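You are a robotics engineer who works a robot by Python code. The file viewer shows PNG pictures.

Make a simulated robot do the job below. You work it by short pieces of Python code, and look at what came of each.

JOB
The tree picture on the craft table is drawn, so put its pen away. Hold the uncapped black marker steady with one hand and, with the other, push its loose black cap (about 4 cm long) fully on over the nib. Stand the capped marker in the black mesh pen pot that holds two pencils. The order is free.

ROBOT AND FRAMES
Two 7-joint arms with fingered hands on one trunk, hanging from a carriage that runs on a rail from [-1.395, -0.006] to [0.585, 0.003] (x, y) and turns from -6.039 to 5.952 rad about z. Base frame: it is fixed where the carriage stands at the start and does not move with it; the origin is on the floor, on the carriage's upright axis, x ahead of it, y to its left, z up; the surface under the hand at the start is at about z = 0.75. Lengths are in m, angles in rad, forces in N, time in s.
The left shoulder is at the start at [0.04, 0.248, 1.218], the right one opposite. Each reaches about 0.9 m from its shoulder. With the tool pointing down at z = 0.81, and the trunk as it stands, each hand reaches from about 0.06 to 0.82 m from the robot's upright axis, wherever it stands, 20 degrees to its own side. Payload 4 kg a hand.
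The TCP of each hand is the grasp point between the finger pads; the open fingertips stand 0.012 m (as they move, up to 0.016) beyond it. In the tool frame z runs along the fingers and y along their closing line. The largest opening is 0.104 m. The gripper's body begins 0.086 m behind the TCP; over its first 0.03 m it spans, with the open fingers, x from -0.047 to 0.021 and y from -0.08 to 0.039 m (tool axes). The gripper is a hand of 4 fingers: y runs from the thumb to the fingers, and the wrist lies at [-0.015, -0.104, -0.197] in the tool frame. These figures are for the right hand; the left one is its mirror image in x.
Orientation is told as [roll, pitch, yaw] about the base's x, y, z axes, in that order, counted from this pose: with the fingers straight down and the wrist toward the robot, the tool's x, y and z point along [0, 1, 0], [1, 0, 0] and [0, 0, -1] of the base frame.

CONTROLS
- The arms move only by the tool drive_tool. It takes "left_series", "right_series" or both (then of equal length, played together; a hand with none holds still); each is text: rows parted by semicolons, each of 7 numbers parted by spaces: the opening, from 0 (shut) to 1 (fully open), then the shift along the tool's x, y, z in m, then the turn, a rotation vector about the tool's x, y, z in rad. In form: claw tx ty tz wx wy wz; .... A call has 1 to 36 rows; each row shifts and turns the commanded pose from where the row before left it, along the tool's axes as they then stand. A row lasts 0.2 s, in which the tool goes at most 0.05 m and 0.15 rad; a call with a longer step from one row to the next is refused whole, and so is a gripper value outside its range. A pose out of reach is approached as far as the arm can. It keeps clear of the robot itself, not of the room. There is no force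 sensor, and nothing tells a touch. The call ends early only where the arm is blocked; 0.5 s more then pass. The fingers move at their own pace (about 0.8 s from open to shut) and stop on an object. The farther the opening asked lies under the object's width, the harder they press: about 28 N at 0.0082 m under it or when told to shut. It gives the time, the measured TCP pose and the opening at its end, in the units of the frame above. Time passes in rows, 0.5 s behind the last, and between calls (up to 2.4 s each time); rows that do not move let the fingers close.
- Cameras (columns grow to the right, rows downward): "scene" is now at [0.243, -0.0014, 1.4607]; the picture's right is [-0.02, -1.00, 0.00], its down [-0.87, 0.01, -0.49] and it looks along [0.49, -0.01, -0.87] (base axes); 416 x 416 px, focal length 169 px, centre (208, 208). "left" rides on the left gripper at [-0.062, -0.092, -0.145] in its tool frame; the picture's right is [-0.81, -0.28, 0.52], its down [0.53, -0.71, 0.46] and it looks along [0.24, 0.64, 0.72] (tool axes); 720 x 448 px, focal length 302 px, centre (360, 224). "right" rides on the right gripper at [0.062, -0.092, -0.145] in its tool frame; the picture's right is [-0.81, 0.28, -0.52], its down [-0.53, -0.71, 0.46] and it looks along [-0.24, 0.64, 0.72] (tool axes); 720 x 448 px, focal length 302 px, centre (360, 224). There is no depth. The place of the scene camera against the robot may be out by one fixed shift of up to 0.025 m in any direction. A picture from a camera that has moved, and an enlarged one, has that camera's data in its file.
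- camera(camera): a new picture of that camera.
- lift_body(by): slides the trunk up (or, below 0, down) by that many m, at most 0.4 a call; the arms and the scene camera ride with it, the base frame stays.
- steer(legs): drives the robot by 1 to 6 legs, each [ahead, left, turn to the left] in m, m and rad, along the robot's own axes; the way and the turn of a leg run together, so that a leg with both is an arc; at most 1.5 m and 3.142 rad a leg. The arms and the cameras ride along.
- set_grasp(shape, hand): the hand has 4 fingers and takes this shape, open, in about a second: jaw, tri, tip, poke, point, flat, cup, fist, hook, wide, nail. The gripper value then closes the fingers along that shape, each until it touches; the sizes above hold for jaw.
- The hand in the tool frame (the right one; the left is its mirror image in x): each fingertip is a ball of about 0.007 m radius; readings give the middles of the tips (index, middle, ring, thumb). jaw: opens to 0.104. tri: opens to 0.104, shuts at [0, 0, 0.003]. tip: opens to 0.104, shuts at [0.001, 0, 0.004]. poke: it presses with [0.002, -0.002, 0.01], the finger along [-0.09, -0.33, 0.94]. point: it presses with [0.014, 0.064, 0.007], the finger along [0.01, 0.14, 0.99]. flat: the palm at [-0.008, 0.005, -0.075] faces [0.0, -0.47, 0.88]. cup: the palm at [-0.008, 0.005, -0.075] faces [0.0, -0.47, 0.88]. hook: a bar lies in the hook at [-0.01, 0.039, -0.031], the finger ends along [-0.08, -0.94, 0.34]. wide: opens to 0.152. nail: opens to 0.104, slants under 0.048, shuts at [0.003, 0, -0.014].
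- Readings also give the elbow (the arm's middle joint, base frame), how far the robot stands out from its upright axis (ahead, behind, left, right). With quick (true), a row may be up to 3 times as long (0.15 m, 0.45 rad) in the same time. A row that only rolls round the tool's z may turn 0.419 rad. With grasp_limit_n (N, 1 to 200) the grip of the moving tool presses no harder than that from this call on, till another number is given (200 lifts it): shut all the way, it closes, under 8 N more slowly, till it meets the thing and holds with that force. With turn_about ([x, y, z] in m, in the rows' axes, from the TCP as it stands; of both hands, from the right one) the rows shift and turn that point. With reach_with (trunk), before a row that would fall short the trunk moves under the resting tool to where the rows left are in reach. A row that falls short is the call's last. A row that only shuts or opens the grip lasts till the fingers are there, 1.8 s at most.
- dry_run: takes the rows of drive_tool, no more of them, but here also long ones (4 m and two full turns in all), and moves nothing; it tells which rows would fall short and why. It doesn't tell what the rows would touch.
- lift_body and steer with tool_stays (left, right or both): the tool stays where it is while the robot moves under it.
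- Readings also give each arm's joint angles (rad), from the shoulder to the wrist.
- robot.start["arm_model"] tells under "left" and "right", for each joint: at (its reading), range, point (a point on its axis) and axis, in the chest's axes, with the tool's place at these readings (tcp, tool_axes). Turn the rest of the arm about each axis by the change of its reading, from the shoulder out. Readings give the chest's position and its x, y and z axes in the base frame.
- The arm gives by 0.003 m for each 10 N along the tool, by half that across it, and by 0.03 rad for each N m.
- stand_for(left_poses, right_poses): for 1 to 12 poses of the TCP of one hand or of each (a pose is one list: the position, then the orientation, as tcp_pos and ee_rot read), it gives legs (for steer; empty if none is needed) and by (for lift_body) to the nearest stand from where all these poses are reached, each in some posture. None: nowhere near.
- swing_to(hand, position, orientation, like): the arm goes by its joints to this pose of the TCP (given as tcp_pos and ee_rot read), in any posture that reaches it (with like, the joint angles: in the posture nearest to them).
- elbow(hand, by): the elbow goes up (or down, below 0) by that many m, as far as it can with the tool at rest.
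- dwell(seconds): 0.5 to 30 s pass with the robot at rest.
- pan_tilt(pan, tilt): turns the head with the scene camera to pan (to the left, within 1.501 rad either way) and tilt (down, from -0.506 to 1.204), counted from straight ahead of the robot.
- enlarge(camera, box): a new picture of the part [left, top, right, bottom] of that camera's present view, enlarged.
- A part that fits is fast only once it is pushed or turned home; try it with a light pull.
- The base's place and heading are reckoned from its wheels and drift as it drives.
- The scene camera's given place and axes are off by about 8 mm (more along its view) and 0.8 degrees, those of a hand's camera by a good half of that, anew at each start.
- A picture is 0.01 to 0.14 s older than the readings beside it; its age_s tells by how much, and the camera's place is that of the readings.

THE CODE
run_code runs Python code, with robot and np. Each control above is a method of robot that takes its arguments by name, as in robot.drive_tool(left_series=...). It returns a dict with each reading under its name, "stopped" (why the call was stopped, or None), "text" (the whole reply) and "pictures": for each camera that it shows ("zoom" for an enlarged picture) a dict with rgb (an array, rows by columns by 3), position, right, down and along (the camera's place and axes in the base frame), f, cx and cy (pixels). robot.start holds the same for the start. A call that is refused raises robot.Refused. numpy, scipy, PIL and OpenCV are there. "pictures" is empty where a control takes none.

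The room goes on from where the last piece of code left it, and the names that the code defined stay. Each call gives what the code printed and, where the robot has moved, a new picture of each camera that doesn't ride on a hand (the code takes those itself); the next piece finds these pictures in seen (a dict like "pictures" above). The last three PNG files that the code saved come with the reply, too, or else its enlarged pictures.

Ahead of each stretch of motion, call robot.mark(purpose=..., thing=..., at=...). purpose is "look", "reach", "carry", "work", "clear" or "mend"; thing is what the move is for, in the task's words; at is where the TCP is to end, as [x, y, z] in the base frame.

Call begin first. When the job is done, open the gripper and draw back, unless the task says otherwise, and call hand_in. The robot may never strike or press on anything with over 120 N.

Request:
begin()

```text
The code runs in /workdir/runs/start0.
clock: 0.0
left_tcp_pos: [0.4411, 0.1281, 0.9934]
left_ee_rot: [0.001, -0.001, -0.002]
left_opening: 0.1038
left_shape: jaw
left_fingertips: [[-0.0061, 0.0578, 0.0026], [0.0112, 0.0593, 0.0043], [0.0281, 0.0602, -0.0007], [-0.0005, -0.0599, 0.0021]]
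left_joint angles: [0.305, 0.159, -0.417, 2.358, 0.002, -1.986, 0.445]
left_elbow: [0.1638, 0.2881, 0.9201]
right_tcp_pos: [0.5355, -0.3425, 1.0536]
right_ee_rot: [0.0, -0.001, 0.0]
right_opening: 0.1034
right_shape: jaw
right_fingertips: [[0.006, 0.0577, 0.0029], [-0.0113, 0.0593, 0.0036], [-0.0287, 0.0585, 0.0001], [0.0003, -0.0586, 0.0015]]
right_joint angles: [0.543, 0.899, -0.187, 2.037, 0.845, -1.628, 0.473]
right_elbow: [0.1701, -0.501, 1.0557]
trunk travel left (down, up): [-0.34, 0.423]
robot x, y, heading: [-0.0021, -0.0031, -0.002]
stands out: [0.611, 0.094, 0.357, 0.581]
chest position: [-0.0002, 0.0017, 1.2165]
chest axes: [[1.0, 0.0, 0.0], [0.0, 1.0, 0.0], [0.0, 0.0, 1.0]]
head pan, tilt: [-0.017, 1.061]
at 0 s; pictures: scene
```

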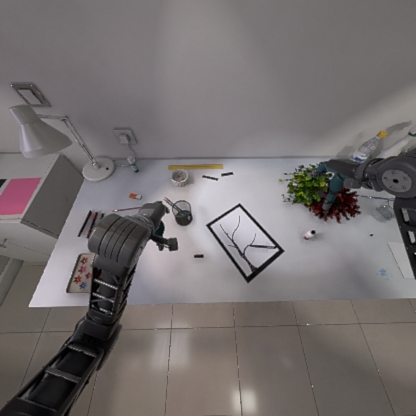

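```python
from PIL import Image
import json
print({k:v for k,v in robot.start.items() if k not in('pictures','text')})
def save(p,name,s=1):
    im=Image.fromarray(p['rgb'])
    if s!=1: im=im.resize((int(im.width*s),int(im.height*s)),Image.LANCZOS)
    im.save(name)
def info(p): return {k:v for k,v in p.items() if k!='rgb'}
z=robot.enlarge(camera='scene',box=[130,150,290,310])
print(z['text']); print(info(z['pictures']['zoom']))
save(z['pictures']['zoom'],'z1.png')
for c in('left','right'):
    r=robot.camera(camera=c); p=r['pictures'][c]; print(info(p)); save(p,c+'.png')
    globals()['P0'+c]=p
```

```text
{'stopped': None, 'clock': 0.0, 'left_tcp_pos': [0.4411, 0.1281, 0.9934], 'left_ee_rot': [0.001, -0.001, -0.002], 'left_opening': 0.1038, 'left_shape': 'jaw', 'left_fingertips': [[-0.0061, 0.0578, 0.0026], [0.0112, 0.0593, 0.0043], [0.0281, 0.0602, -0.0007], [-0.0005, -0.0599, 0.0021]], 'left_joint angles': [0.305, 0.159, -0.417, 2.358, 0.002, -1.986, 0.445], 'left_elbow': [0.1638, 0.2881, 0.9201], 'right_tcp_pos': [0.5355, -0.3425, 1.0536], 'right_ee_rot': [0.0, -0.001, 0.0], 'right_opening': 0.1034, 'right_shape': 'jaw', 'right_fingertips': [[0.006, 0.0577, 0.0029], [-0.0113, 0.0593, 0.0036], [-0.0287, 0.0585, 0.0001], [0.0003, -0.0586, 0.0015]], 'right_joint angles': [0.543, 0.899, -0.187, 2.037, 0.845, -1.628, 0.473], 'right_elbow': [0.1701, -0.501, 1.0557], 'trunk travel left (down, up)': [-0.34, 0.423], 'robot x, y, heading': [-0.0021, -0.0031, -0.002], 'stands out': [0.611, 0.094, 0.357, 0.581], 'chest position': [-0.0002, 0.0017, 1.2165], 'chest axes': [[1.0, 0.0, 0.0], [0.0, 1.0, 0.0], [0.0, 0.0, 1.0]], 'head pan, tilt': [-0.017, 1.061], 'arm_model': {'left': {'at': [0.30631, 0.15865, -0.41661, 2.35846, 0.00175, -1.98531, 0.44471], 'range': [[-1.15192, 2.96706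], [-0.40143, 2.56563], [-2.56563, 2.56563], [0.03491, 2.51327], [-2.86234, 2.86234], [-2.00713, 2.00713], [-3.00197, 3.00197]], 'point': [[0.04, 0.1765, 0.0], [0.04, 0.2483, 0.0], [0.069, 0.2636, -0.0916], [0.164, 0.2872, -0.2989], [0.2369, 0.2376, -0.2225], [0.3367, 0.1435, -0.0268], [0.3698, 0.1435, -0.0708]], 'axis': [[0.0, -1.0, 0.0], [0.9535, 0.0, 0.3015], [-0.2977, -0.158, 0.9415], [-0.3423, -0.903, -0.2597], [-0.4178, 0.3939, -0.8187], [-0.3439, -0.9026, -0.2588], [-0.6015, 0.0, 0.7989]], 'slides': [False, False, False, False, False, False, False], 'tcp': [0.4411, 0.1285, -0.2241], 'tool_axes': [[0.0002, 1.0, 0.0001], [1.0, -0.0002, -0.0005], [-0.0005, 0.0001, -1.0]]}, 'right': {'at': [0.54245, 0.89937, -0.18727, 2.03732, 0.84387, -1.62926, 0.47333], 'range': [[-1.15192, 2.96706], [-0.40143, 2.56563], [-2.56563, 2.56563], [0.03491, 2.51327], [-2.86234, 2.86234], [-2.00713, 2.00713], [-3.00197, 3.00197]], 'point': [[0.04, -0.1765, 0.0], [0.04, -0.2483, 0.0], [0.0712, -0.3245, -0.0518], [0.1724, -0.4988, -0.1611], [0.2697, -0.4674, -0.1051], [0.4309, -0.3585, 0.0338], [0.464, -0.3585, -0.0101]], 'axis': [[0.0, -1.0, 0.0], [-0.8565, 0.0, -0.5162], [0.3211, -0.7829, -0.5328], [-0.2377, -0.6112, 0.7549], [0.6743, 0.4556, 0.5811], [0.3646, -0.8898, 0.2746], [0.6017, 0.0, -0.7987]], 'slides': [False, False, False, False, False, False, False], 'tcp': [0.5353, -0.3435, -0.1634], 'tool_axes': [[-0.0005, 1.0, -0.0003], [1.0, 0.0005, -0.0001], [-0.0001, -0.0003, -1.0]]}}}
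2.60 times; it has an f, cx and cy of its own
{'position': array([ 2.4300e-01, -1.4000e-03,  1.4607e+00]), 'right': array([-0.0169, -0.9999,  0.    ]), 'down': array([-0.8727,  0.0148, -0.4881]), 'along': array([ 0.488 , -0.0083, -0.8728]), 'f': 438.6, 'cx': 202.8, 'cy': 150.8, 'age_s': 0.028}
{'position': array([0.3494, 0.0649, 1.1398]), 'right': array([-0.276 , -0.8107, -0.5163]), 'down': array([-0.7139,  0.5326, -0.4546]), 'along': array([ 0.6436,  0.2431, -0.7258]), 'f': 301.6, 'cx': 360.0, 'cy': 224.0, 'age_s': 0.048}
{'position': array([ 0.444 , -0.2814,  1.1998]), 'right': array([ 0.2764, -0.8099,  0.5173]), 'down': array([-0.7124, -0.5341, -0.4553]), 'along': array([ 0.6451, -0.2427, -0.7246]), 'f': 301.6, 'cx': 360.0, 'cy': 224.0, 'age_s': 0.037}
at 0 s; pictures: z1.png, left.png, right.png
```

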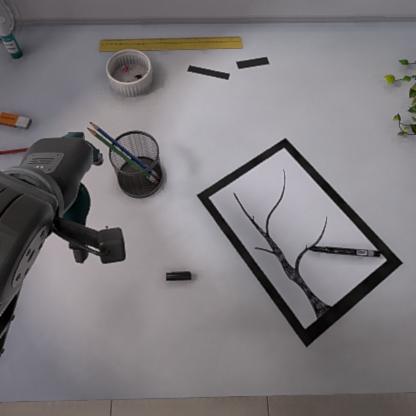

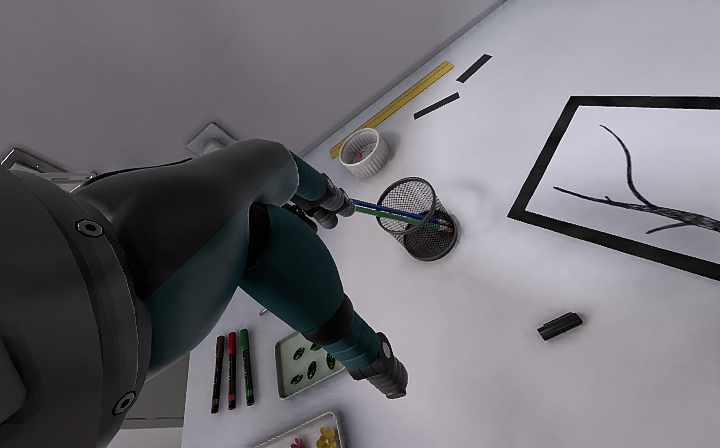

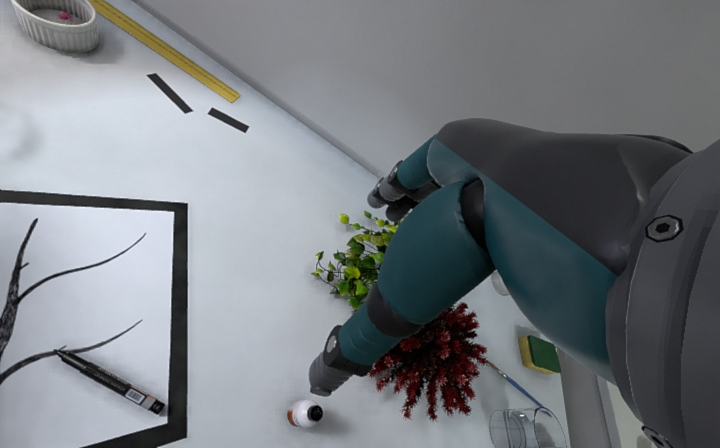

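```python
Z={}
def zoom(cam,box,name):
    z=robot.enlarge(camera=cam,box=box); p=z['pictures']['zoom']; Z[name]=p
    s=2 if p['rgb'].shape[1]<500 else 1
    save(p,name+'.png',s); print(name,p['rgb'].shape,s,p['f'],p['cx'],p['cy'])
    return p
zoom('left',[510,295,610,357],'capL')
zoom('right',[30,330,190,430],'mkR')
zoom('scene',[225,215,295,285],'mkS')
```

```text
capL (448, 720, 3) 1 2171.7 -1080.0 -510.4
mkR (448, 720, 3) 1 1351.3 1480.0 -474.9
mkS (416, 416, 3) 2 1002.5 -101.0 -41.6
at 0 s; pictures: capL.png, mkR.png, mkS.png
```

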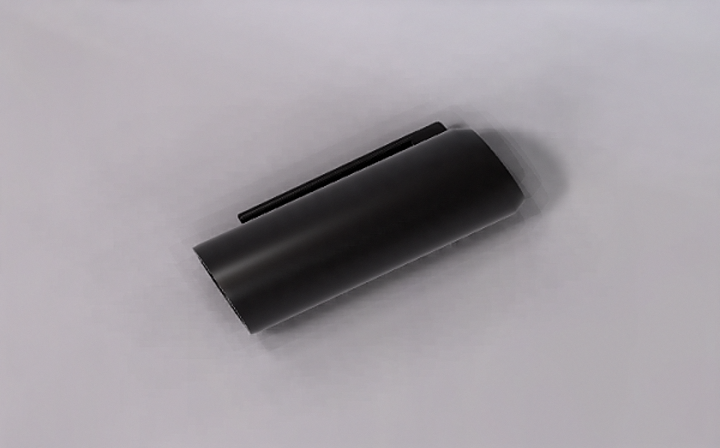

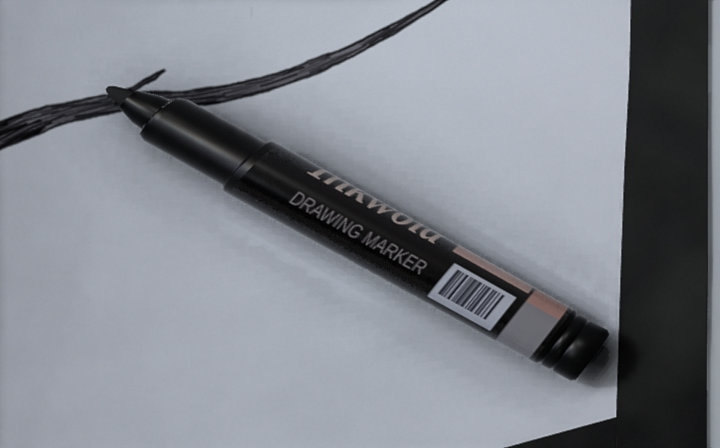

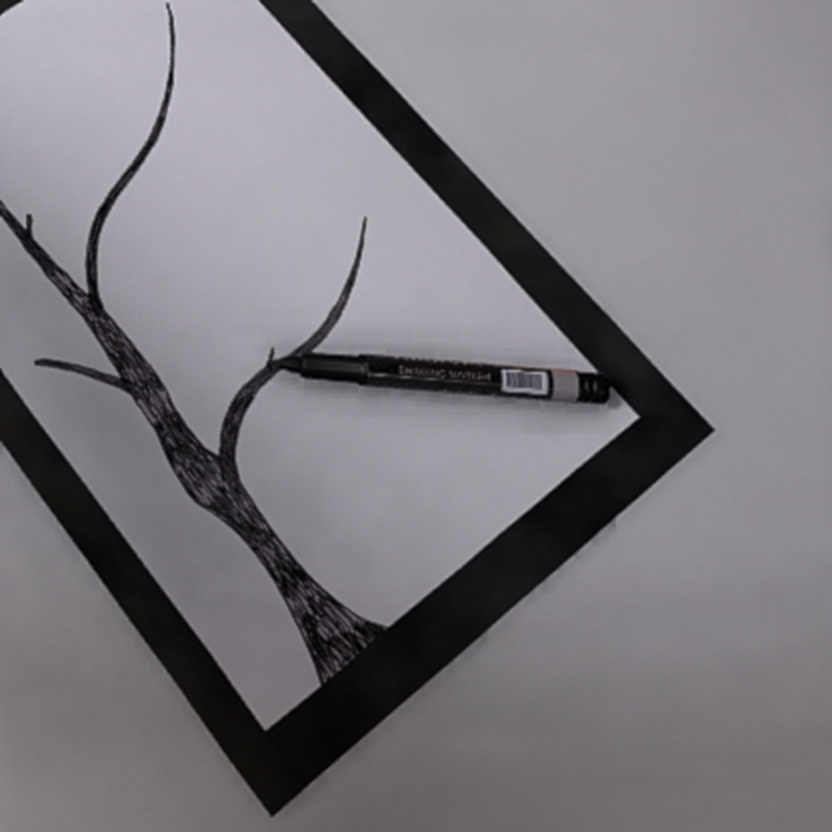

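```python
zoom('scene',[180,238,216,274],'capS')
zoom('scene',[158,188,204,234],'potS')
zoom('left',[340,165,500,265],'potL')
def ray(p,u,v):
    d=p['along']+p['right']*(u-p['cx'])/p['f']+p['down']*(v-p['cy'])/p['f']
    return np.array(p['position']),d/np.linalg.norm(d)
def onz(p,u,v,z):
    o,d=ray(p,u,v); return o+d*(z-o[2])/d[2]
def proj(p,X):
    d=np.array(X)-p['position']; a=d@p['along']
    return np.array([p['cx']+p['f']*(d@p['right'])/a,p['cy']+p['f']*(d@p['down'])/a])
def tri(*rs):
    A=np.zeros((3,3));b=np.zeros(3)
    for o,d in rs:
        M=np.eye(3)-np.outer(d,d);A+=M;b+=M@o
    X=np.linalg.solve(A,b)
    return X,[np.linalg.norm(np.cross(X-o,d)) for o,d in rs]
np.set_printoptions(precision=4,suppress=True)
print('nib',tri(ray(Z['mkR'],107,90),ray(Z['mkS'],274/2,363/2)))
print('tail',tri(ray(Z['mkR'],596,354),ray(Z['mkS'],609/2,389/2)))
```

```text
capS (416, 416, 3) 2 1949.3 323.6 -346.7
potS (416, 416, 3) 2 1525.5 452.2 180.9
potL (448, 720, 3) 1 1351.3 91.2 264.3
nib (array([ 0.4586, -0.1737,  0.7519]), [np.float64(0.006807470679832759), np.float64(0.006807470679832744)])
tail (array([ 0.4491, -0.2982,  0.7374]), [np.float64(0.005154438921644643), np.float64(0.005154438921644796)])
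at 0 s; pictures: capS.png, potS.png, potL.png
```

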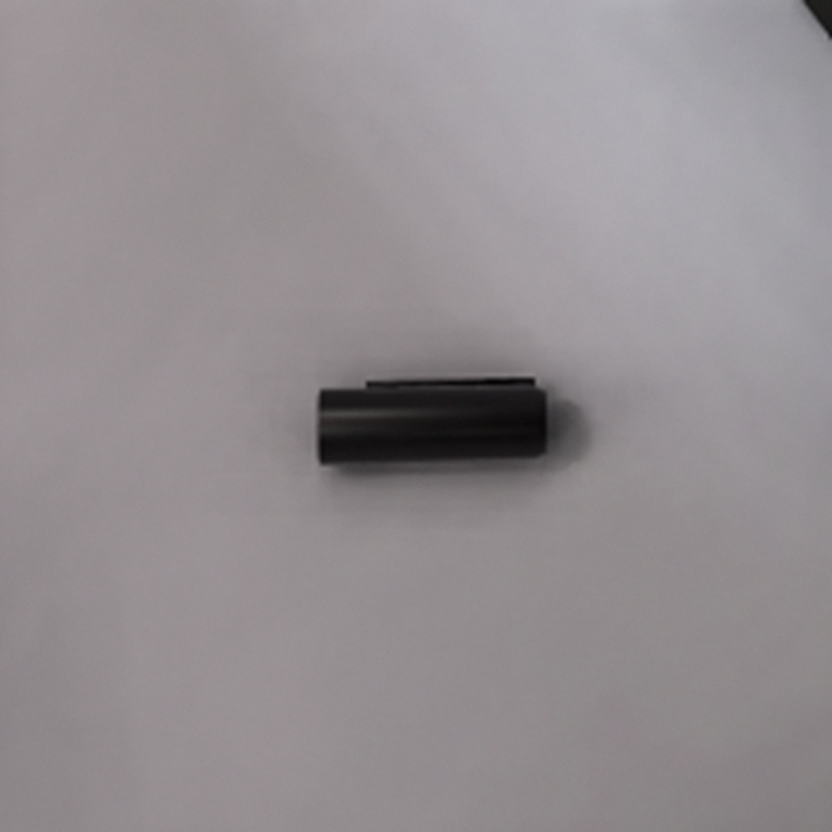

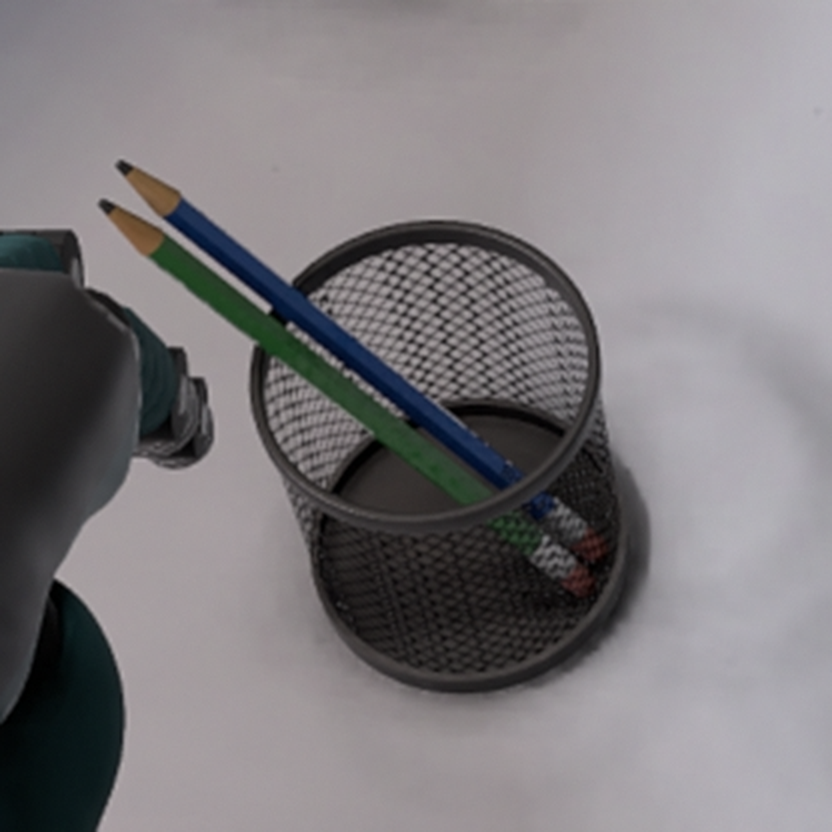

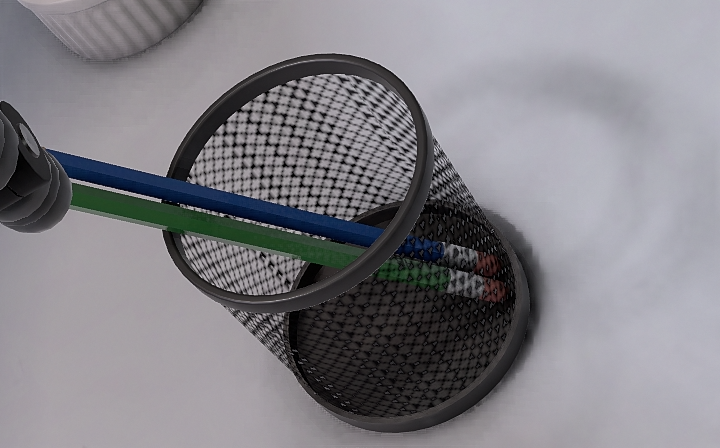

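```python
import cv2
from scipy.spatial.transform import Rotation as Rot
from scipy.optimize import least_squares
def ortho(p,X0,half=0.025,res=0.0002):
    n=int(half/res); g=np.arange(-n,n+1)*res
    xx,yy=np.meshgrid(-g,-g,indexing='ij')
    P=np.stack([X0[0]+xx,X0[1]+yy,np.full_like(xx,X0[2])],-1)-p['position']
    a=P@p['along']; u=p['cx']+p['f']*(P@p['right'])/a; v=p['cy']+p['f']*(P@p['down'])/a
    return cv2.remap(p['rgb'],(u-0.5).astype('f4'),(v-0.5).astype('f4'),cv2.INTER_CUBIC)
P0={'left':P0left,'right':P0right,'scene':robot.start['pictures']['scene']}
def zat(cam,p,X,w):
    u,v=proj(p,X); H,W=p['rgb'].shape[:2]; h=w*H/W
    l=min(max(u-w/2,0),W-w); t=min(max(v-h/2,0),H-h)
    return robot.enlarge(camera=cam,box=[int(l),int(t),int(l+w),int(t+h)])['pictures']['zoom']
z1=robot.enlarge(camera='scene',box=[130,150,290,310])['pictures']['zoom']
feats={'top':(285,140),'leftc':(199,196),'br1':(284,172),'br2':(235,195),'br3':(326,218),'tapeA':(228,76),'tapeB':(267,61),'ruler':(241,43),'rightc':(396,262),'fork':(268,235)}
rows=[];OB={}
for k,(u,v) in feats.items():
    X=onz(z1,u,v,0.75); ims=[]
    for c in('scene','left','right'):
        uv=proj(P0[c],X);H,W=P0[c]['rgb'].shape[:2]
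        if 5<uv[0]<W-5 and 5<uv[1]<H-5:
            p=zat(c,P0[c],X,60 if c=='scene' else 120); o=ortho(p,X,0.04,0.0004); OB[k,c]=(p,X,o)
        else: o=np.zeros((201,201,3),'u1')
        ims.append(o)
    rows.append(np.vstack(ims))
Image.fromarray(np.hstack(rows)).save('o.png')
```

```text
at 0 s; pictures: none, as the robot has not moved
```

View /workdir/runs/start0/o.png

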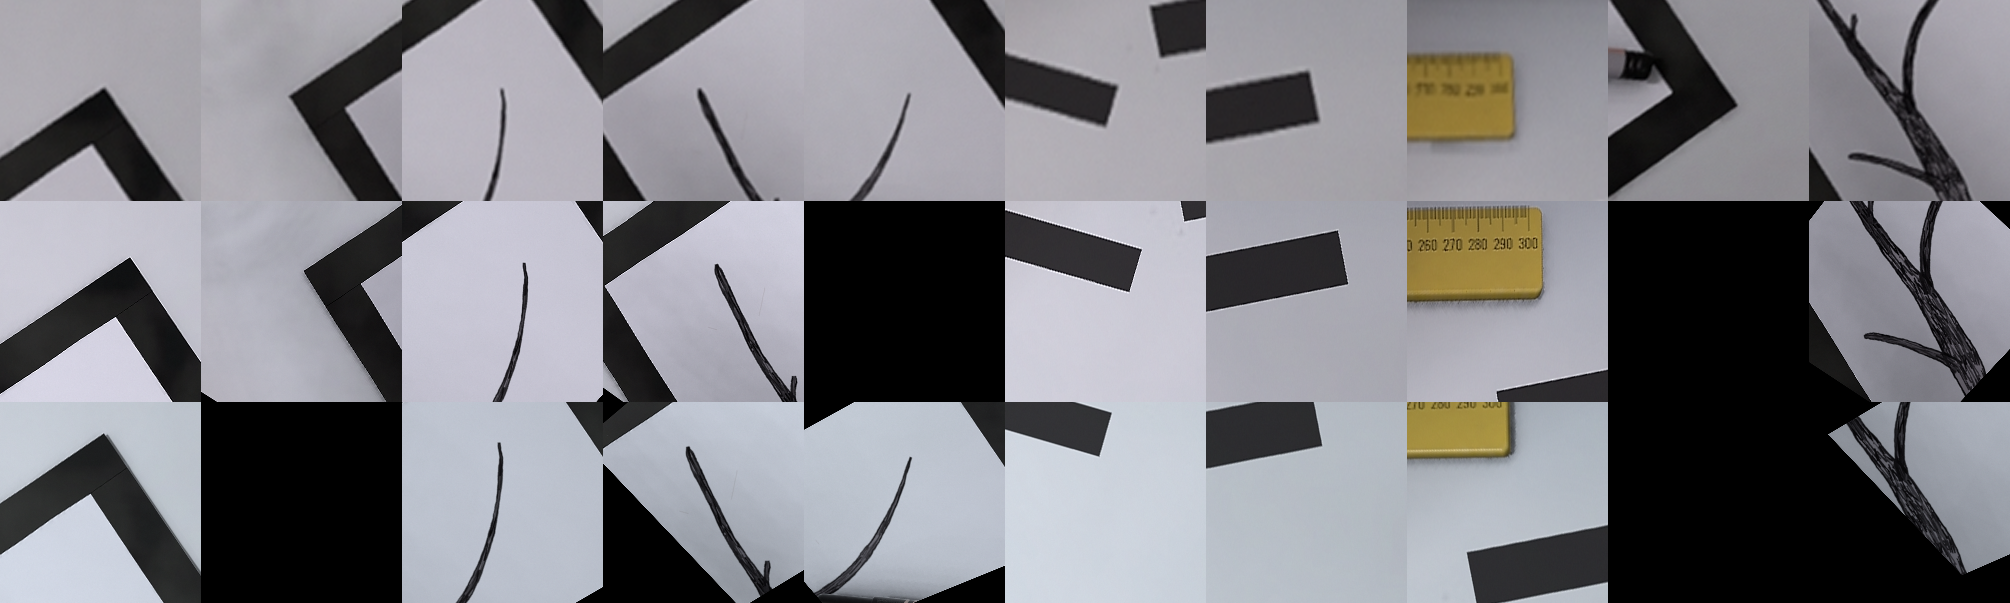

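```python
M={'top':{'scene':(104,88),'left':(130,57),'right':(105,32)},'leftc':{'scene':(89,97),'left':(103,70)},
'br1':{'scene':(100,88),'left':(122,62),'right':(97,41)},'br2':{'scene':(96,89),'left':(113,63),'right':(85,45)},
'br3':{'scene':(105,93),'right':(106,55)},'tapeA':{'scene':(102,127),'left':(125,90),'right':(94,54)},
'tapeB':{'scene':(113,121),'left':(142,82),'right':(116,43)}}
obs=[]
for k,d in M.items():
    for c,(u,v) in d.items():
        p,X,o=OB[k,c]; W=X+np.array([-(v-100)*0.0004,-(u-100)*0.0004,0])
        obs.append((k,c,p,proj(p,W)))
def corr(p,e):
    B=np.stack([p['right'],p['down'],p['along']],1)
    U,_,Vt=np.linalg.svd(B);B=U@Vt
    B2=B@Rot.from_rotvec(e[3:]).as_matrix()
    q=dict(p);q['position']=p['position']+B@e[:3];q['right'],q['down'],q['along']=B2.T;return q
names=list(M);cams=['scene','left','right']
def res(x):
    E={c:x[6*i:6*i+6] for i,c in enumerate(cams)};zt=x[18];r=[]
    for k,c,p,uv in obs:
        i=names.index(k);X=np.r_[x[19+2*i:21+2*i],zt+(0.001 if k[0:2]!='ta' else 0)]
        r+=list((proj(corr(p,E[c]),X)-uv)/1.0)
    r+=list(E['scene'][:3]/0.013)+list(E['scene'][3:]/0.009)
    for c in cams[1:]: r+=list(E[c][:3]/0.003)+list(E[c][3:]/0.005)
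    r.append((zt-0.75)/0.02);return np.array(r)
x0=np.r_[np.zeros(18),0.75,np.concatenate([OB[k,'scene'][1][:2] for k in names])]
s=least_squares(res,x0,x_scale=0.01);x=s.x
E={c:x[6*i:6*i+6] for i,c in enumerate(cams)};zt=x[18]
print(E,zt,np.sqrt(np.diag(np.linalg.inv(s.jac.T@s.jac)))[:19]);print(s.fun)
C=lambda n,c:corr(Z[n],E[c])
print('nib',tri(ray(C('mkR','right'),107,90),ray(C('mkS','scene'),274/2,363/2)))
print('tail',tri(ray(C('mkR','right'),596,354),ray(C('mkS','scene'),609/2,389/2)))
print('mouth',tri(ray(C('capL','left'),222,291),ray(C('capS','scene'),319/2,427/2)))
print('capend',tri(ray(C('capL','left'),497,165),ray(C('capS','scene'),547/2,423/2)))
print('rim',tri(ray(C('potL','left'),298,184),ray(C('potS','scene'),427/2,376/2)))
print('bot',tri(ray(C('potL','left'),405,315),ray(C('potS','scene'),470/2,545/2)))
```

```text
{'scene': array([-0.0014, -0.0068, -0.0059,  0.0086,  0.0062,  0.0041]), 'left': array([-0.0019, -0.0014, -0.0012,  0.0001, -0.0042, -0.003 ]), 'right': array([-0.0014,  0.0024,  0.0018, -0.007 , -0.0011, -0.0029])} 0.7564550947077384 [0.0052 0.0044 0.0049 0.0052 0.0061 0.0041 0.0026 0.0026 0.0023 0.0028
 0.0035 0.0034 0.0028 0.0024 0.0024 0.0031 0.0041 0.0035 0.0056]
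[ 0.5596 -0.617   0.1654 -0.0172 -0.278  -0.2017 -0.0329  0.213  -0.0272
 -0.0705 -0.2939  0.2549 -0.0014  0.1008  0.1591  0.006   0.0245  0.102
  0.0936 -0.083  -0.056  -0.1298 -0.3954 -0.0437  0.0761  0.0962 -0.1192
  0.2031 -0.3854 -0.0328  0.0982  0.4028  0.329  -0.1733  0.0155  0.0809
 -0.0606 -0.0571 -0.1108 -0.5252 -0.4564  0.9598  0.6839  0.4538 -0.6341
 -0.4781 -0.4142  0.0273 -0.8468 -0.6032 -0.4762  0.7907  0.6051 -1.3917
 -0.2257 -0.5757  0.3228]
nib (array([ 0.4594, -0.1774,  0.7678]), [np.float64(0.0006501672051650147), np.float64(0.0006501672051649367)])
tail (array([ 0.4483, -0.2967,  0.7641]), [np.float64(0.0006820793713753052), np.float64(0.0006820793713754389)])
mouth (array([0.4177, 0.0518, 0.7697]), [np.float64(0.0001984800680795539), np.float64(0.0001984800680794178)])
capend (array([0.4186, 0.0114, 0.7651]), [np.float64(0.00014946449567023777), np.float64(0.00014946449567008061)])
rim (array([0.6055, 0.1022, 0.8361]), [np.float64(0.0009581882943246289), np.float64(0.0009581882943245278)])
bot (array([0.6008, 0.1015, 0.7544]), [np.float64(0.0010638703009427568), np.float64(0.0010638703009428186)])
at 0 s; pictures: none, as the robot has not moved
```

```python
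R0=np.array([[0,1,0],[1,0,0],[0,0,-1.]]).T
def rpy2R(r): return Rot.from_euler('xyz',r).as_matrix()@R0
def R2rpy(R): return Rot.from_matrix(R@R0.T).as_euler('xyz')
Rx=lambda a:Rot.from_euler('x',a,degrees=True).as_matrix()
Ry=lambda a:Rot.from_euler('y',a,degrees=True).as_matrix()
Rz=lambda a:Rot.from_euler('z',a,degrees=True).as_matrix()
S=dict(robot.start)
def upd(r):
    for k,v in r.items():
        if k not in('pictures','text'): S[k]=v
    return r
def pose(h): return np.array(S[h+'_tcp_pos']),rpy2R(S[h+'_ee_rot'])
def rows_from(poses,claws):
    out=[]
    for (p0,Ra),(p1,Rb),c in zip(poses[:-1],poses[1:],claws):
        t=Ra.T@(p1-p0);w=Rot.from_matrix(Ra.T@Rb).as_rotvec()
        out.append(' '.join('%.5f'%v for v in [c,*t,*w]))
    return '; '.join(out)
def line(a,b,n,ease=True):
    w=Rot.from_matrix(b[1]@a[1].T).as_rotvec();o=[]
    for i in range(1,n+1):
        s=i/n
        if ease: s=0.5*s+0.5*(3*s*s-2*s**3)
        o.append((a[0]+(b[0]-a[0])*s,Rot.from_rotvec(w*s).as_matrix()@a[1]))
    return o
AM=robot.start['arm_model']
def fk(h,q,chest=np.array([0,0,1.2170])):
    m=AM[h];R=np.eye(3);t=np.zeros(3);pts=[]
    for i in range(7):
        a=np.array(m['axis'][i]);a=a/np.linalg.norm(a);p=np.array(m['point'][i])
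        pts.append(R@p+t+chest)
        Ri=Rot.from_rotvec(a*(q[i]-m['at'][i])).as_matrix()
        t=R@(p-Ri@p)+t;R=R@Ri
    return R@np.array(m['tcp'])+t+chest,R@np.array(m['tool_axes']).T,np.array(pts)
def ik(h,P,R,q0,w=0.02):
    rg=np.array(AM[h]['range'])
    def f(q):
        p,Rr,_=fk(h,q);return np.r_[(p-P)*10,Rot.from_matrix(Rr@R.T).as_rotvec()*3,w*(q-q0)]
    s=least_squares(f,np.clip(q0,rg[:,0]+1e-3,rg[:,1]-1e-3),bounds=(rg[:,0],rg[:,1]))
    return s.x,np.linalg.norm(s.fun[:6])
for sg in(-1,1):
    p0,Ra=pose('left');P=[(p0,Ra)];q=np.array(S['left_joint angles']);n=24
    for i in range(1,n+1):
        s_=i/n;P.append((p0+(np.array([0.418,0.03,0.86])-p0)*s_,Rz(sg*179*s_)@Ra))
    P+=line(P[-1],(np.array([0.418,0.03,0.765]),P[-1][1]),4)
    for j,(p,R) in enumerate(P):
        q,e=ik('left',p,R,q)
        if j%4==0: print(sg,j,q,round(e,3),fk('left',q)[2][3])
    print(robot.dry_run(left_series=rows_from(P,[0.5]*40))['text'])
```

```text
-1 0 [ 0.3076  0.1588 -0.4182  2.359   0.0015 -1.9854  0.4441] 0.0 [0.1644 0.2872 0.9183]
-1 4 [ 0.253   0.2308 -0.325   2.3256  0.3953 -1.8008  0.0764] 0.0 [0.1478 0.3129 0.9163]
-1 8 [ 0.2821  0.2776 -0.2987  2.1914  0.7612 -1.7344 -0.3423] 0.0 [0.1558 0.3284 0.9231]
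-1 12 [ 0.3791  0.2859 -0.3605  1.9939  1.0359 -1.7901 -0.7681] 0.0 [0.1831 0.3293 0.9356]
-1 16 [ 0.5095  0.2547 -0.4889  1.7723  1.1996 -1.9201 -1.1803] 0.0 [0.2186 0.316  0.9529]
-1 20 [ 0.6869  0.2452 -0.7346  1.5601  1.3371 -2.0071 -1.5737] 0.0 [0.2604 0.307  0.9842]
-1 24 [ 0.9265  0.2261 -1.1182  1.39    1.4906 -2.0071 -1.9827] 0.0 [0.3059 0.294  1.0341]
-1 28 [ 0.8566  0.1826 -1.2062  1.1987  1.3796 -1.8635 -2.1543] 0.0 [0.2922 0.2789 1.0128]
every row is in reach
left fingertips at the last pose, as now bent (base frame): [[0.36, 0.035, 0.762], [0.359, 0.018, 0.761], [0.358, 0.001, 0.765], [0.477, 0.031, 0.763]]
1 0 [ 0.3076  0.1588 -0.4182  2.359   0.0015 -1.9854  0.4441] 0.0 [0.1644 0.2872 0.9183]
1 4 [ 0.1844 -0.1637 -0.502   2.242  -0.6686 -2.0071  0.5942] 0.0 [0.1247 0.1808 0.9096]
1 8 [ 0.1186 -0.4014 -0.4998  2.0358 -1.0986 -2.0071  0.9299] 0.038 [0.1014 0.1079 0.9294]
1 12 [ 0.0501 -0.4014 -0.4723  1.9214 -1.1469 -2.0071  1.4412] 0.658 [0.082  0.1086 0.9256]
1 16 [ 0.007  -0.4014 -0.3987  1.833  -1.0158 -2.0071  1.9916] 1.308 [0.0704 0.1105 0.9232]
1 20 [ 0.0804 -0.4014 -0.3023  1.6409 -0.6419 -2.0071  2.705 ] 1.732 [0.0929 0.113  0.9252]
1 24 [ 0.1428 -0.4014 -0.1088  1.5765 -0.3531 -2.0071  3.002 ] 1.89 [0.1125 0.1184 0.927 ]
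1 28 [ 0.8256 -0.4014  0.5579  0.515  -0.5877 -2.0071  3.002 ] 1.269 [0.2818 0.1364 1.0293]
left hand would fall short: row 16, 17, 18, 19, 20, 21, 22, 23, 24, 26, 27 (row 16: joint 3, 7 at its end (1 is at the shoulder); short by 0.008 m and 0.14 rad; another posture of the arm reaches the last pose; with reach_with the robot looks for a place from which the rows are in reach)
left fingertips at the last pose, as now bent (base frame): [[0.36, 0.037, 0.763], [0.359, 0.02, 0.762], [0.357, 0.003, 0.766], [0.477, 0.029, 0.764]]
at 0 s; pictures: scene
```

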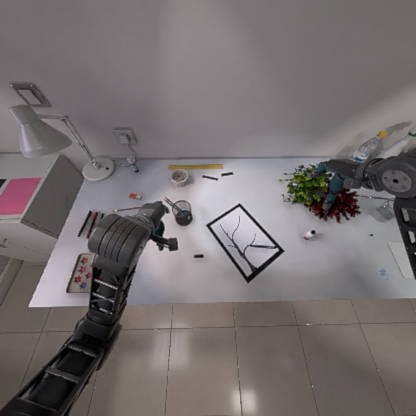

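```python
def gam(a,g=0.45): return (255*(a/255.)**g).astype('u1')
p=robot.enlarge(camera='left',box=[528,306,592,346])['pictures']['zoom']
Image.fromarray(gam(p['rgb'])).resize((1440,896),Image.BICUBIC).save('a.png')
print('er1',tri(ray(C('potL','left'),498,265),ray(C('potS','scene'),603/2,553/2)))
print('er2',tri(ray(C('potL','left'),503,293),ray(C('potS','scene'),590/2,592/2)))
print('pen mid',onz(C('potS','scene'),280/2,300/2,0.84),onz(C('potS','scene'),262/2,335/2,0.84))
print([onz(C('potS','scene'),u/2,v/2,0.838) for u,v in[(250,380),(603,370),(440,220),(415,533)]])
```

```text
er1 (array([0.5952, 0.0669, 0.7599]), [np.float64(0.0004889601760548219), np.float64(0.0004889601760548529)])
er2 (array([0.5825, 0.0699, 0.7639]), [np.float64(5.259123817587815e-05), np.float64(5.2591238175932426e-05)])
pen mid [0.6253 0.1389 0.84  ] [0.6156 0.1424 0.84  ]
[array([0.6045, 0.1447, 0.838 ]), array([0.6054, 0.0611, 0.838 ]), array([0.6485, 0.102 , 0.838 ]), array([0.5631, 0.1033, 0.838 ])]
at 0 s; pictures: a.png
```

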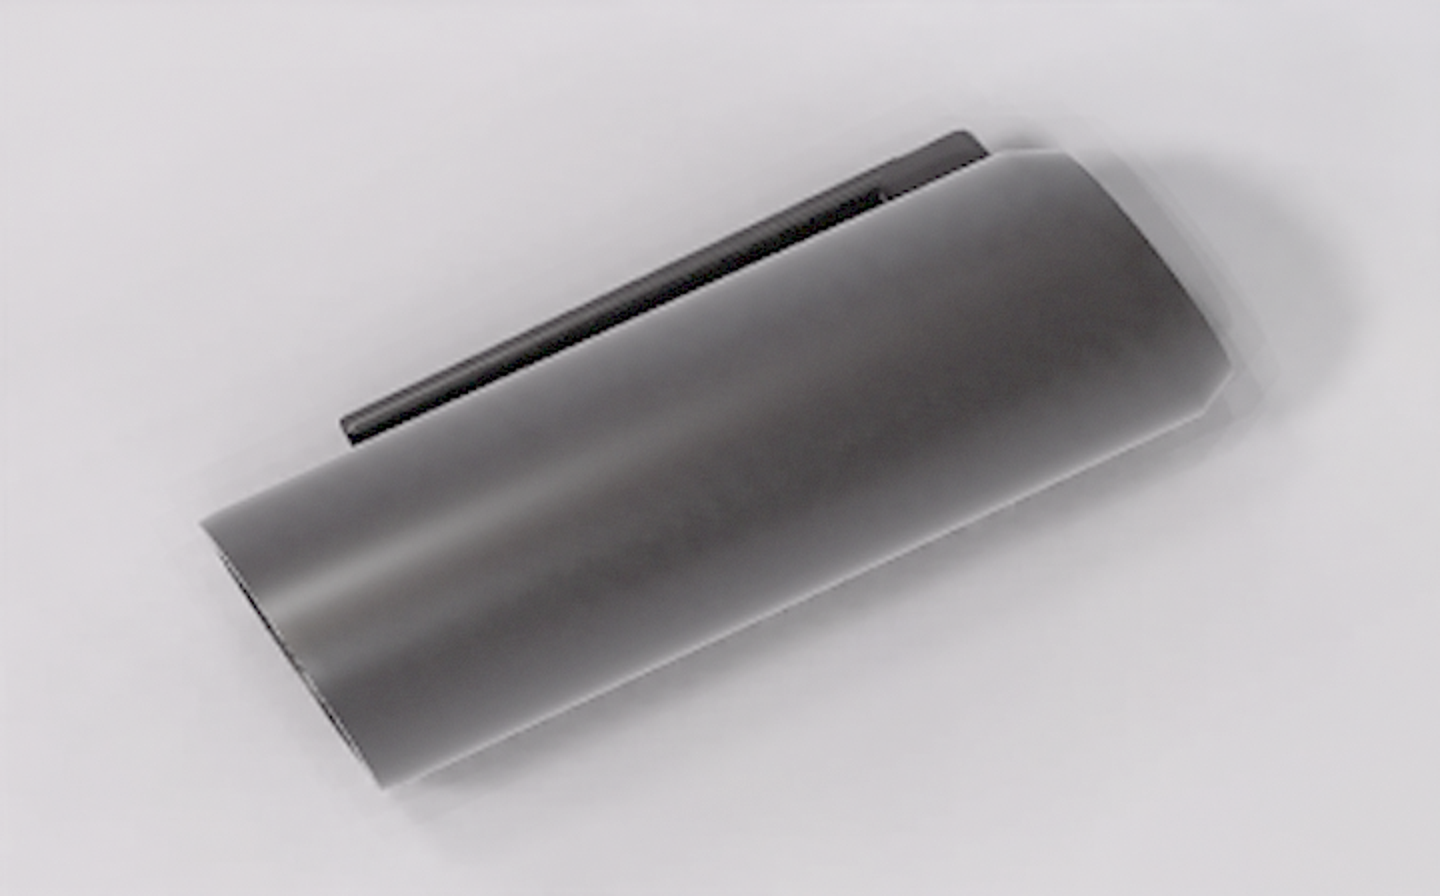

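```python
def show(r,h):
    print(r['stopped'],r['clock'],r[h+'_tcp_pos'],r[h+'_ee_rot'],r[h+'_opening'],r[h+'_fingertips'],r[h+'_joint angles'])
def bez(a,ctrl,b,n,rot=None):
    w=Rot.from_matrix(b[1]@a[1].T).as_rotvec() if rot is None else rot;o=[]
    for i in range(1,n+1):
        s=i/n;s=0.5*s+0.5*(3*s*s-2*s**3)
        o.append(((1-s)**2*a[0]+2*s*(1-s)*np.array(ctrl)+s*s*b[0],Rot.from_rotvec(w*s).as_matrix()@a[1]))
    return o
nib=np.array([0.4594,-0.1774,0.763]);tail=np.array([0.4483,-0.2967,0.763]);ax=(nib-tail)/np.linalg.norm(nib-tail)
g=tail+ax*0.045;yaw=-np.degrees(np.arctan2(ax[0],ax[1]));print(g,yaw)
T=(np.array([g[0],g[1],0.815]),Rz(yaw)@R0)
robot.mark(purpose='reach',thing='black marker',at=[g[0],g[1],0.768])
r=upd(robot.set_grasp(shape='tri',hand='right'));show(r,'right')
a=pose('right');P=[a]+bez(a,[g[0],g[1],0.97],T,10)
r=upd(robot.drive_tool(right_series=rows_from(P,np.linspace(0.93,0.33,10))));show(r,'right')
P1r=robot.camera(camera='right')['pictures']['right'];save(P1r,'a.png');print(info(P1r))
```

```text
[ 0.4525 -0.2519  0.763 ] -5.315652984547806
None 0.9 [0.5354, -0.3425, 1.0536] [0.0, -0.001, 0.0] 0.1022 [[0.0078, 0.0579, 0.0035], [-0.0092, 0.0584, 0.0045], [-0.0246, -0.0066, -0.0499], [0.0003, -0.0586, 0.0015]] [0.543, 0.899, -0.187, 2.037, 0.843, -1.628, 0.473]
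None 3.4 [0.4536, -0.2525, 0.8161] [-0.006, 0.003, -0.094] 0.0369 [[0.008, 0.0235, 0.0032], [-0.0093, 0.0242, 0.0032], [-0.0256, -0.0065, -0.0558], [0.0007, -0.0234, 0.0018]] [0.003, 0.787, -0.426, 2.173, 0.248, -1.288, 0.829]
{'position': array([ 0.3686, -0.1809,  0.961 ]), 'right': array([ 0.1999, -0.8308,  0.5195]), 'down': array([-0.7622, -0.4649, -0.4503]), 'along': array([ 0.6156, -0.3059, -0.7262]), 'f': 301.6, 'cx': 360.0, 'cy': 224.0, 'age_s': 0.039}
at 3 s; pictures: scene, a.png
```

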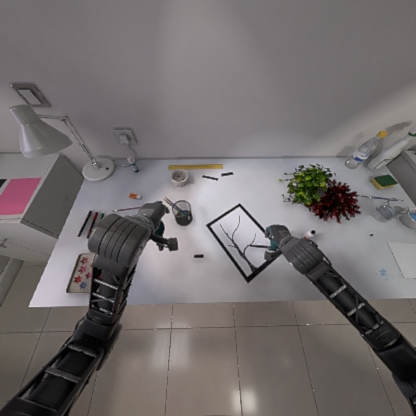

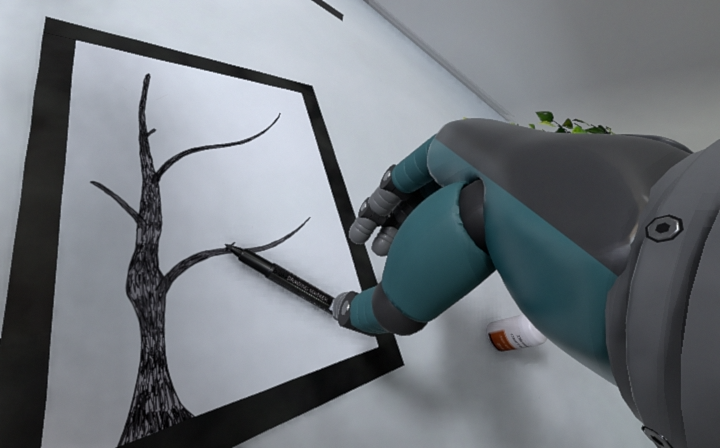

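```python
FX={k:np.r_[x[19+2*i:21+2*i],zt+0.001] for i,k in enumerate(names)}
def tiles(cam,p,keys,w=120):
    ims=[];out={}
    for k in keys:
        q=zat(cam,corr(p,E[cam]),FX[k],w);o=ortho(corr(q,E[cam]),FX[k],0.012,0.0001);out[k]=q
        ref=OB[k,'right' if (k,'right') in OB else 'left'][0];c='right' if (k,'right') in OB else 'left'
        o2=ortho(corr(ref,E[c]),FX[k],0.012,0.0001)
        o3=ortho(corr(OB[k,'scene'][0],E['scene']),FX[k],0.012,0.0001)
        ims.append(np.vstack([o,o2,o3]))
    Image.fromarray(np.hstack(ims)).save('t.png');return out
T1=tiles('right',P1r,['top','leftc','br1','br2','br3'])
zoom('right',[215,230,355,318],'mkR1')
Image.open('t.png').save('t2.png')
```

```text
mkR1 (448, 720, 3) 1 1535.5 741.8 -30.5
at 3 s; pictures: t.png, mkR1.png, t2.png
```

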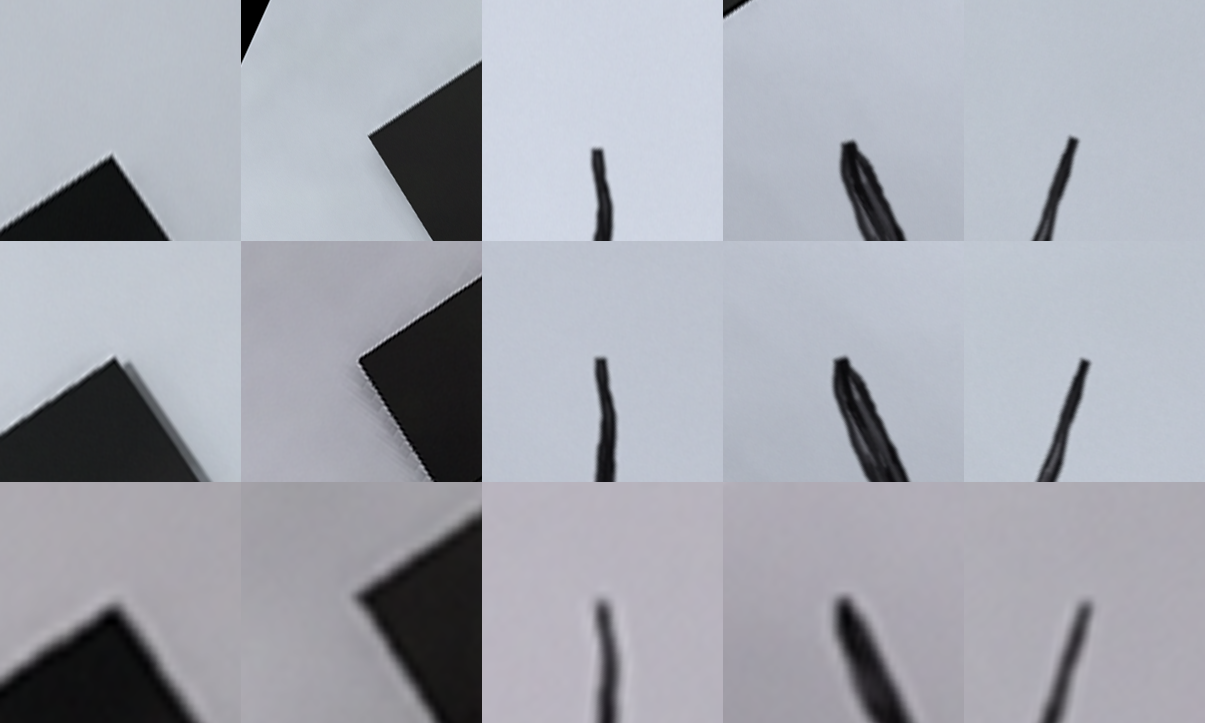

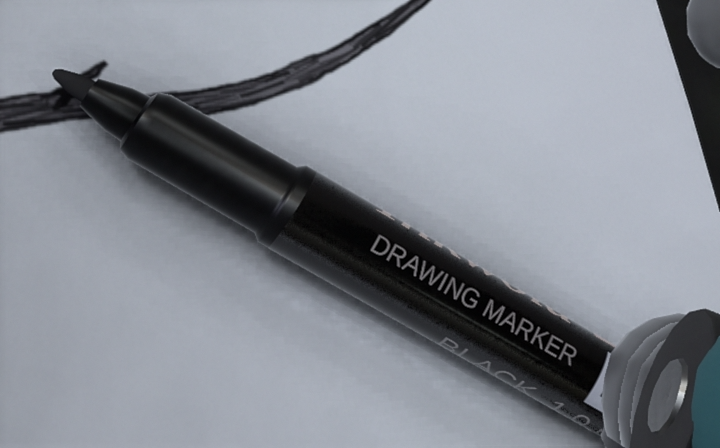

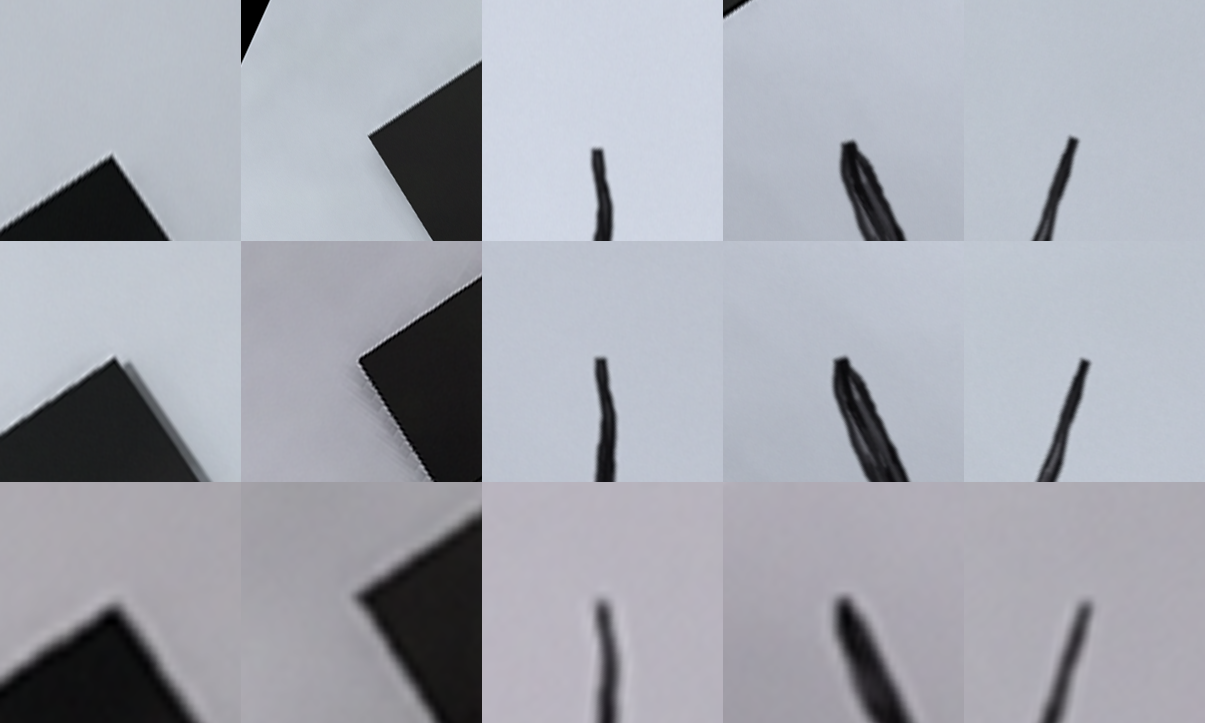

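```python
def addobs(cam,T,pts):
    for k,(u,v) in pts.items():
        W=FX[k]+np.array([-(v-120)*1e-4,-(u-120)*1e-4,0]);obs.append((k,cam,T[k],proj(corr(T[k],E[cam]),W)))
addobs('right',T1,{'top':(112,154),'leftc':(368-241,136),'br1':(597-482,149),'br2':(849-723,142),'br3':(1074-964,138)})
def refit():
    global x,E,zt,FX
    s=least_squares(res,x,x_scale=0.01);x=s.x
    E={c:x[6*i:6*i+6] for i,c in enumerate(cams)};zt=x[18]
    FX={k:np.r_[x[19+2*i:21+2*i],zt+0.001] for i,k in enumerate(names)}
    print(E,zt,np.sqrt(np.diag(np.linalg.inv(s.jac.T@s.jac)))[18],np.abs(s.fun).max())
refit()
print('nib',tri(ray(C('mkR','right'),107,90),ray(C('mkS','scene'),274/2,363/2),ray(C('mkR1','right'),54,73)))
print('sh',tri(ray(C('mkR','right'),247,166),ray(C('mkS','scene'),364/2,369/2),ray(C('mkR1','right'),284,205)))
print('tail',tri(ray(C('mkR','right'),596,354),ray(C('mkS','scene'),609/2,389/2)))
def tipsov(h,box,name):
    p=robot.enlarge(camera=h,box=box)['pictures']['zoom'];q=corr(p,E[h]);im=gam(p['rgb'],0.7).copy();P_,R_=pose(h)
    for t in S[h+'_fingertips']:
        X=P_+R_@np.array(t)
        for cam,col in((q,(255,0,0)),(p,(0,255,0))):
            uv=proj(cam,X);d=np.linalg.norm(X-cam['position'])
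            cv2.circle(im,tuple(int(a) for a in uv),int(cam['f']*0.007/d),col,1)
    Image.fromarray(im).resize((1440,896),Image.BICUBIC).save(name)
tipsov('right',[270,200,480,330],'a.png')
```

```text
{'scene': array([-0.0018, -0.0079, -0.0084,  0.0083,  0.0052,  0.0052]), 'left': array([-0.003 , -0.0015, -0.0009, -0.0008, -0.0056, -0.0008]), 'right': array([-0.0009,  0.0024,  0.0028, -0.0067,  0.0005, -0.0029])} 0.7524316699256229 0.0022415299769160102 1.3396139148582187
nib (array([ 0.4606, -0.1772,  0.763 ]), [np.float64(0.0007577333058779002), np.float64(0.0010723951630800964), np.float64(0.0011815625148466427)])
sh (array([ 0.4578, -0.21  ,  0.7617]), [np.float64(0.0005523540368776398), np.float64(0.000732817480619874), np.float64(0.0006649217318336823)])
tail (array([ 0.4495, -0.298 ,  0.7602]), [np.float64(0.0007372942928418706), np.float64(0.0007372942928418326)])
at 3 s; pictures: a.png
```

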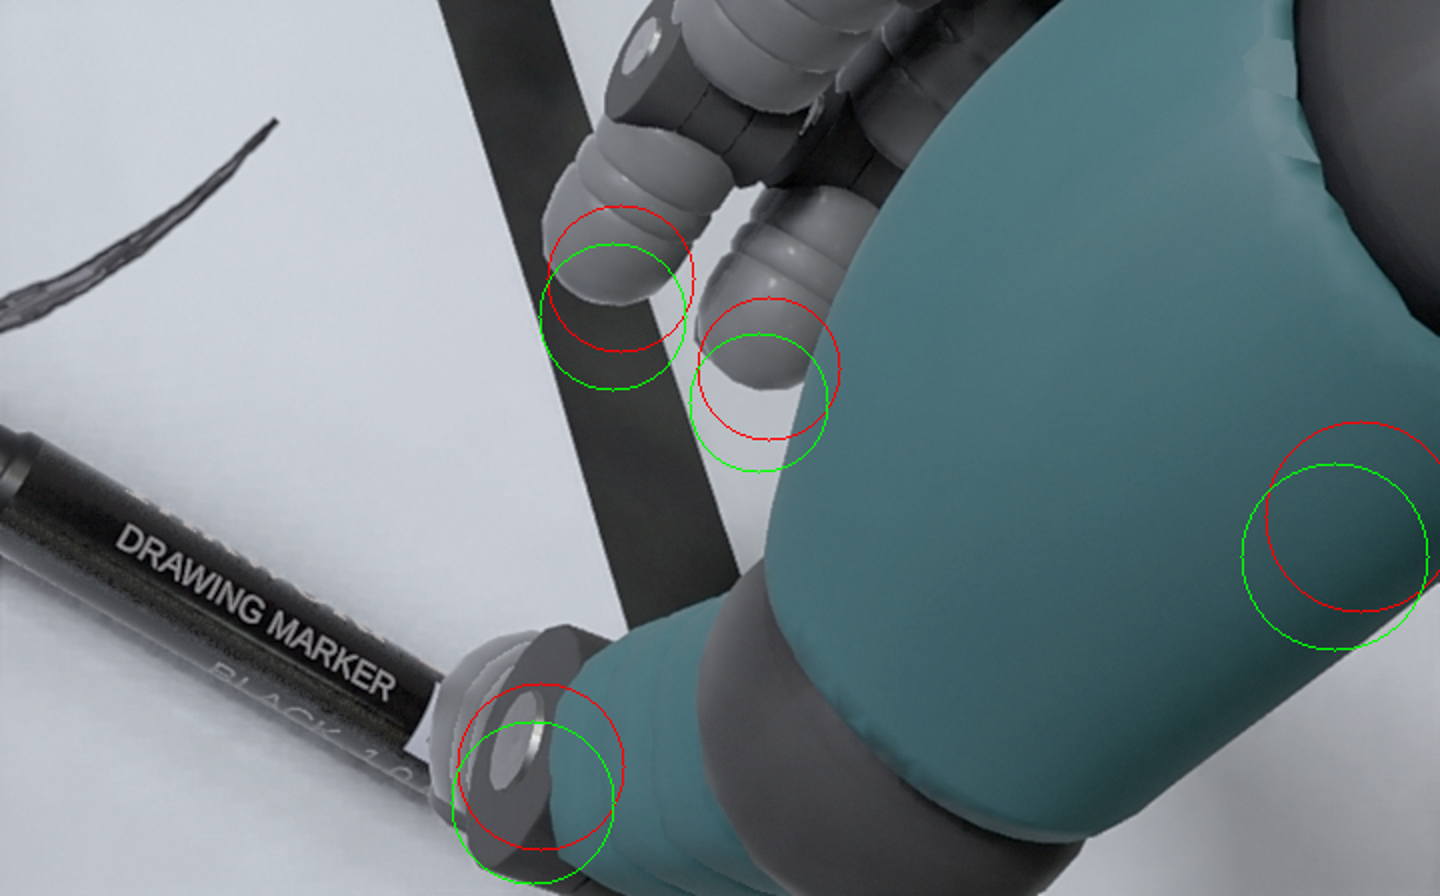

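```python
fobs=[]
def addtips(h,box,pts):
    p=robot.enlarge(camera=h,box=box)['pictures']['zoom'];P_,R_=pose(h)
    for i,(u,v,sg) in pts.items(): fobs.append((h,p,P_+R_@np.array(S[h+'_fingertips'][i]),np.array([u,v])/2,sg))
addtips('right',[270,200,480,330],{0:(615,234,4),1:(766,320,4),3:(510,716,8)})
res0=res
def res(x):
    r=list(res0(x))
    for h,p,X,uv,sg in fobs:
        i=cams.index(h);r+=list((proj(corr(p,x[6*i:6*i+6]),X)-uv)/sg)
    return np.array(r)
refit();print(res(x)[-25:])
nib,e=tri(ray(C('mkR','right'),107,90),ray(C('mkS','scene'),274/2,363/2),ray(C('mkR1','right'),54,73));print(nib,e)
print('sh',tri(ray(C('mkR','right'),247,166),ray(C('mkS','scene'),364/2,369/2),ray(C('mkR1','right'),284,205)))
tail,e=tri(ray(C('mkR','right'),596,354),ray(C('mkS','scene'),609/2,389/2));print(tail,e)
q=C('mkR1','right')
for z_ in(zt+0.0075,):
    A=onz(q,54,73,z_);B=onz(q,284,205,z_);D=onz(q,590,383,z_);print(A,B,D)
    print('dia',np.linalg.norm(onz(q,312,168,z_)-onz(q,262,243,z_)))
```

```text
{'scene': array([-0.0001, -0.0062, -0.0087,  0.0068,  0.0062,  0.0063]), 'left': array([-0.0006, -0.0004, -0.0019, -0.0009, -0.0036,  0.0006]), 'right': array([-0.0001,  0.0064,  0.003 , -0.0077,  0.0001, -0.0021])} 0.7504888057104777 0.0015662226786827963 2.1400407835101323
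[-0.0062 -0.4751 -0.6719  0.7544  0.693   0.7041 -0.2064 -0.1376 -0.6246
 -0.174  -0.7131  0.1192 -0.0312  2.14    1.0101 -1.5352  0.0174 -0.4168
  0.0244 -0.2618  0.0603 -0.4451  0.532   1.3457 -0.0168]
[ 0.4579 -0.1797  0.7611] [np.float64(0.000758744335377987), np.float64(0.0010589476689431805), np.float64(0.001155504313192458)]
sh (array([ 0.455 , -0.2126,  0.7598]), [np.float64(0.0005783060406004382), np.float64(0.000720167591148326), np.float64(0.0006468750719355726)])
[ 0.4466 -0.3006  0.7583] [np.float64(0.0007941985605494124), np.float64(0.0007941985605494794)]
[ 0.4588 -0.1786  0.758 ] [ 0.4553 -0.2124  0.758 ] [ 0.4498 -0.2622  0.758 ]
dia 0.012958485267099583
at 3 s; pictures: 053_zoom.png
```

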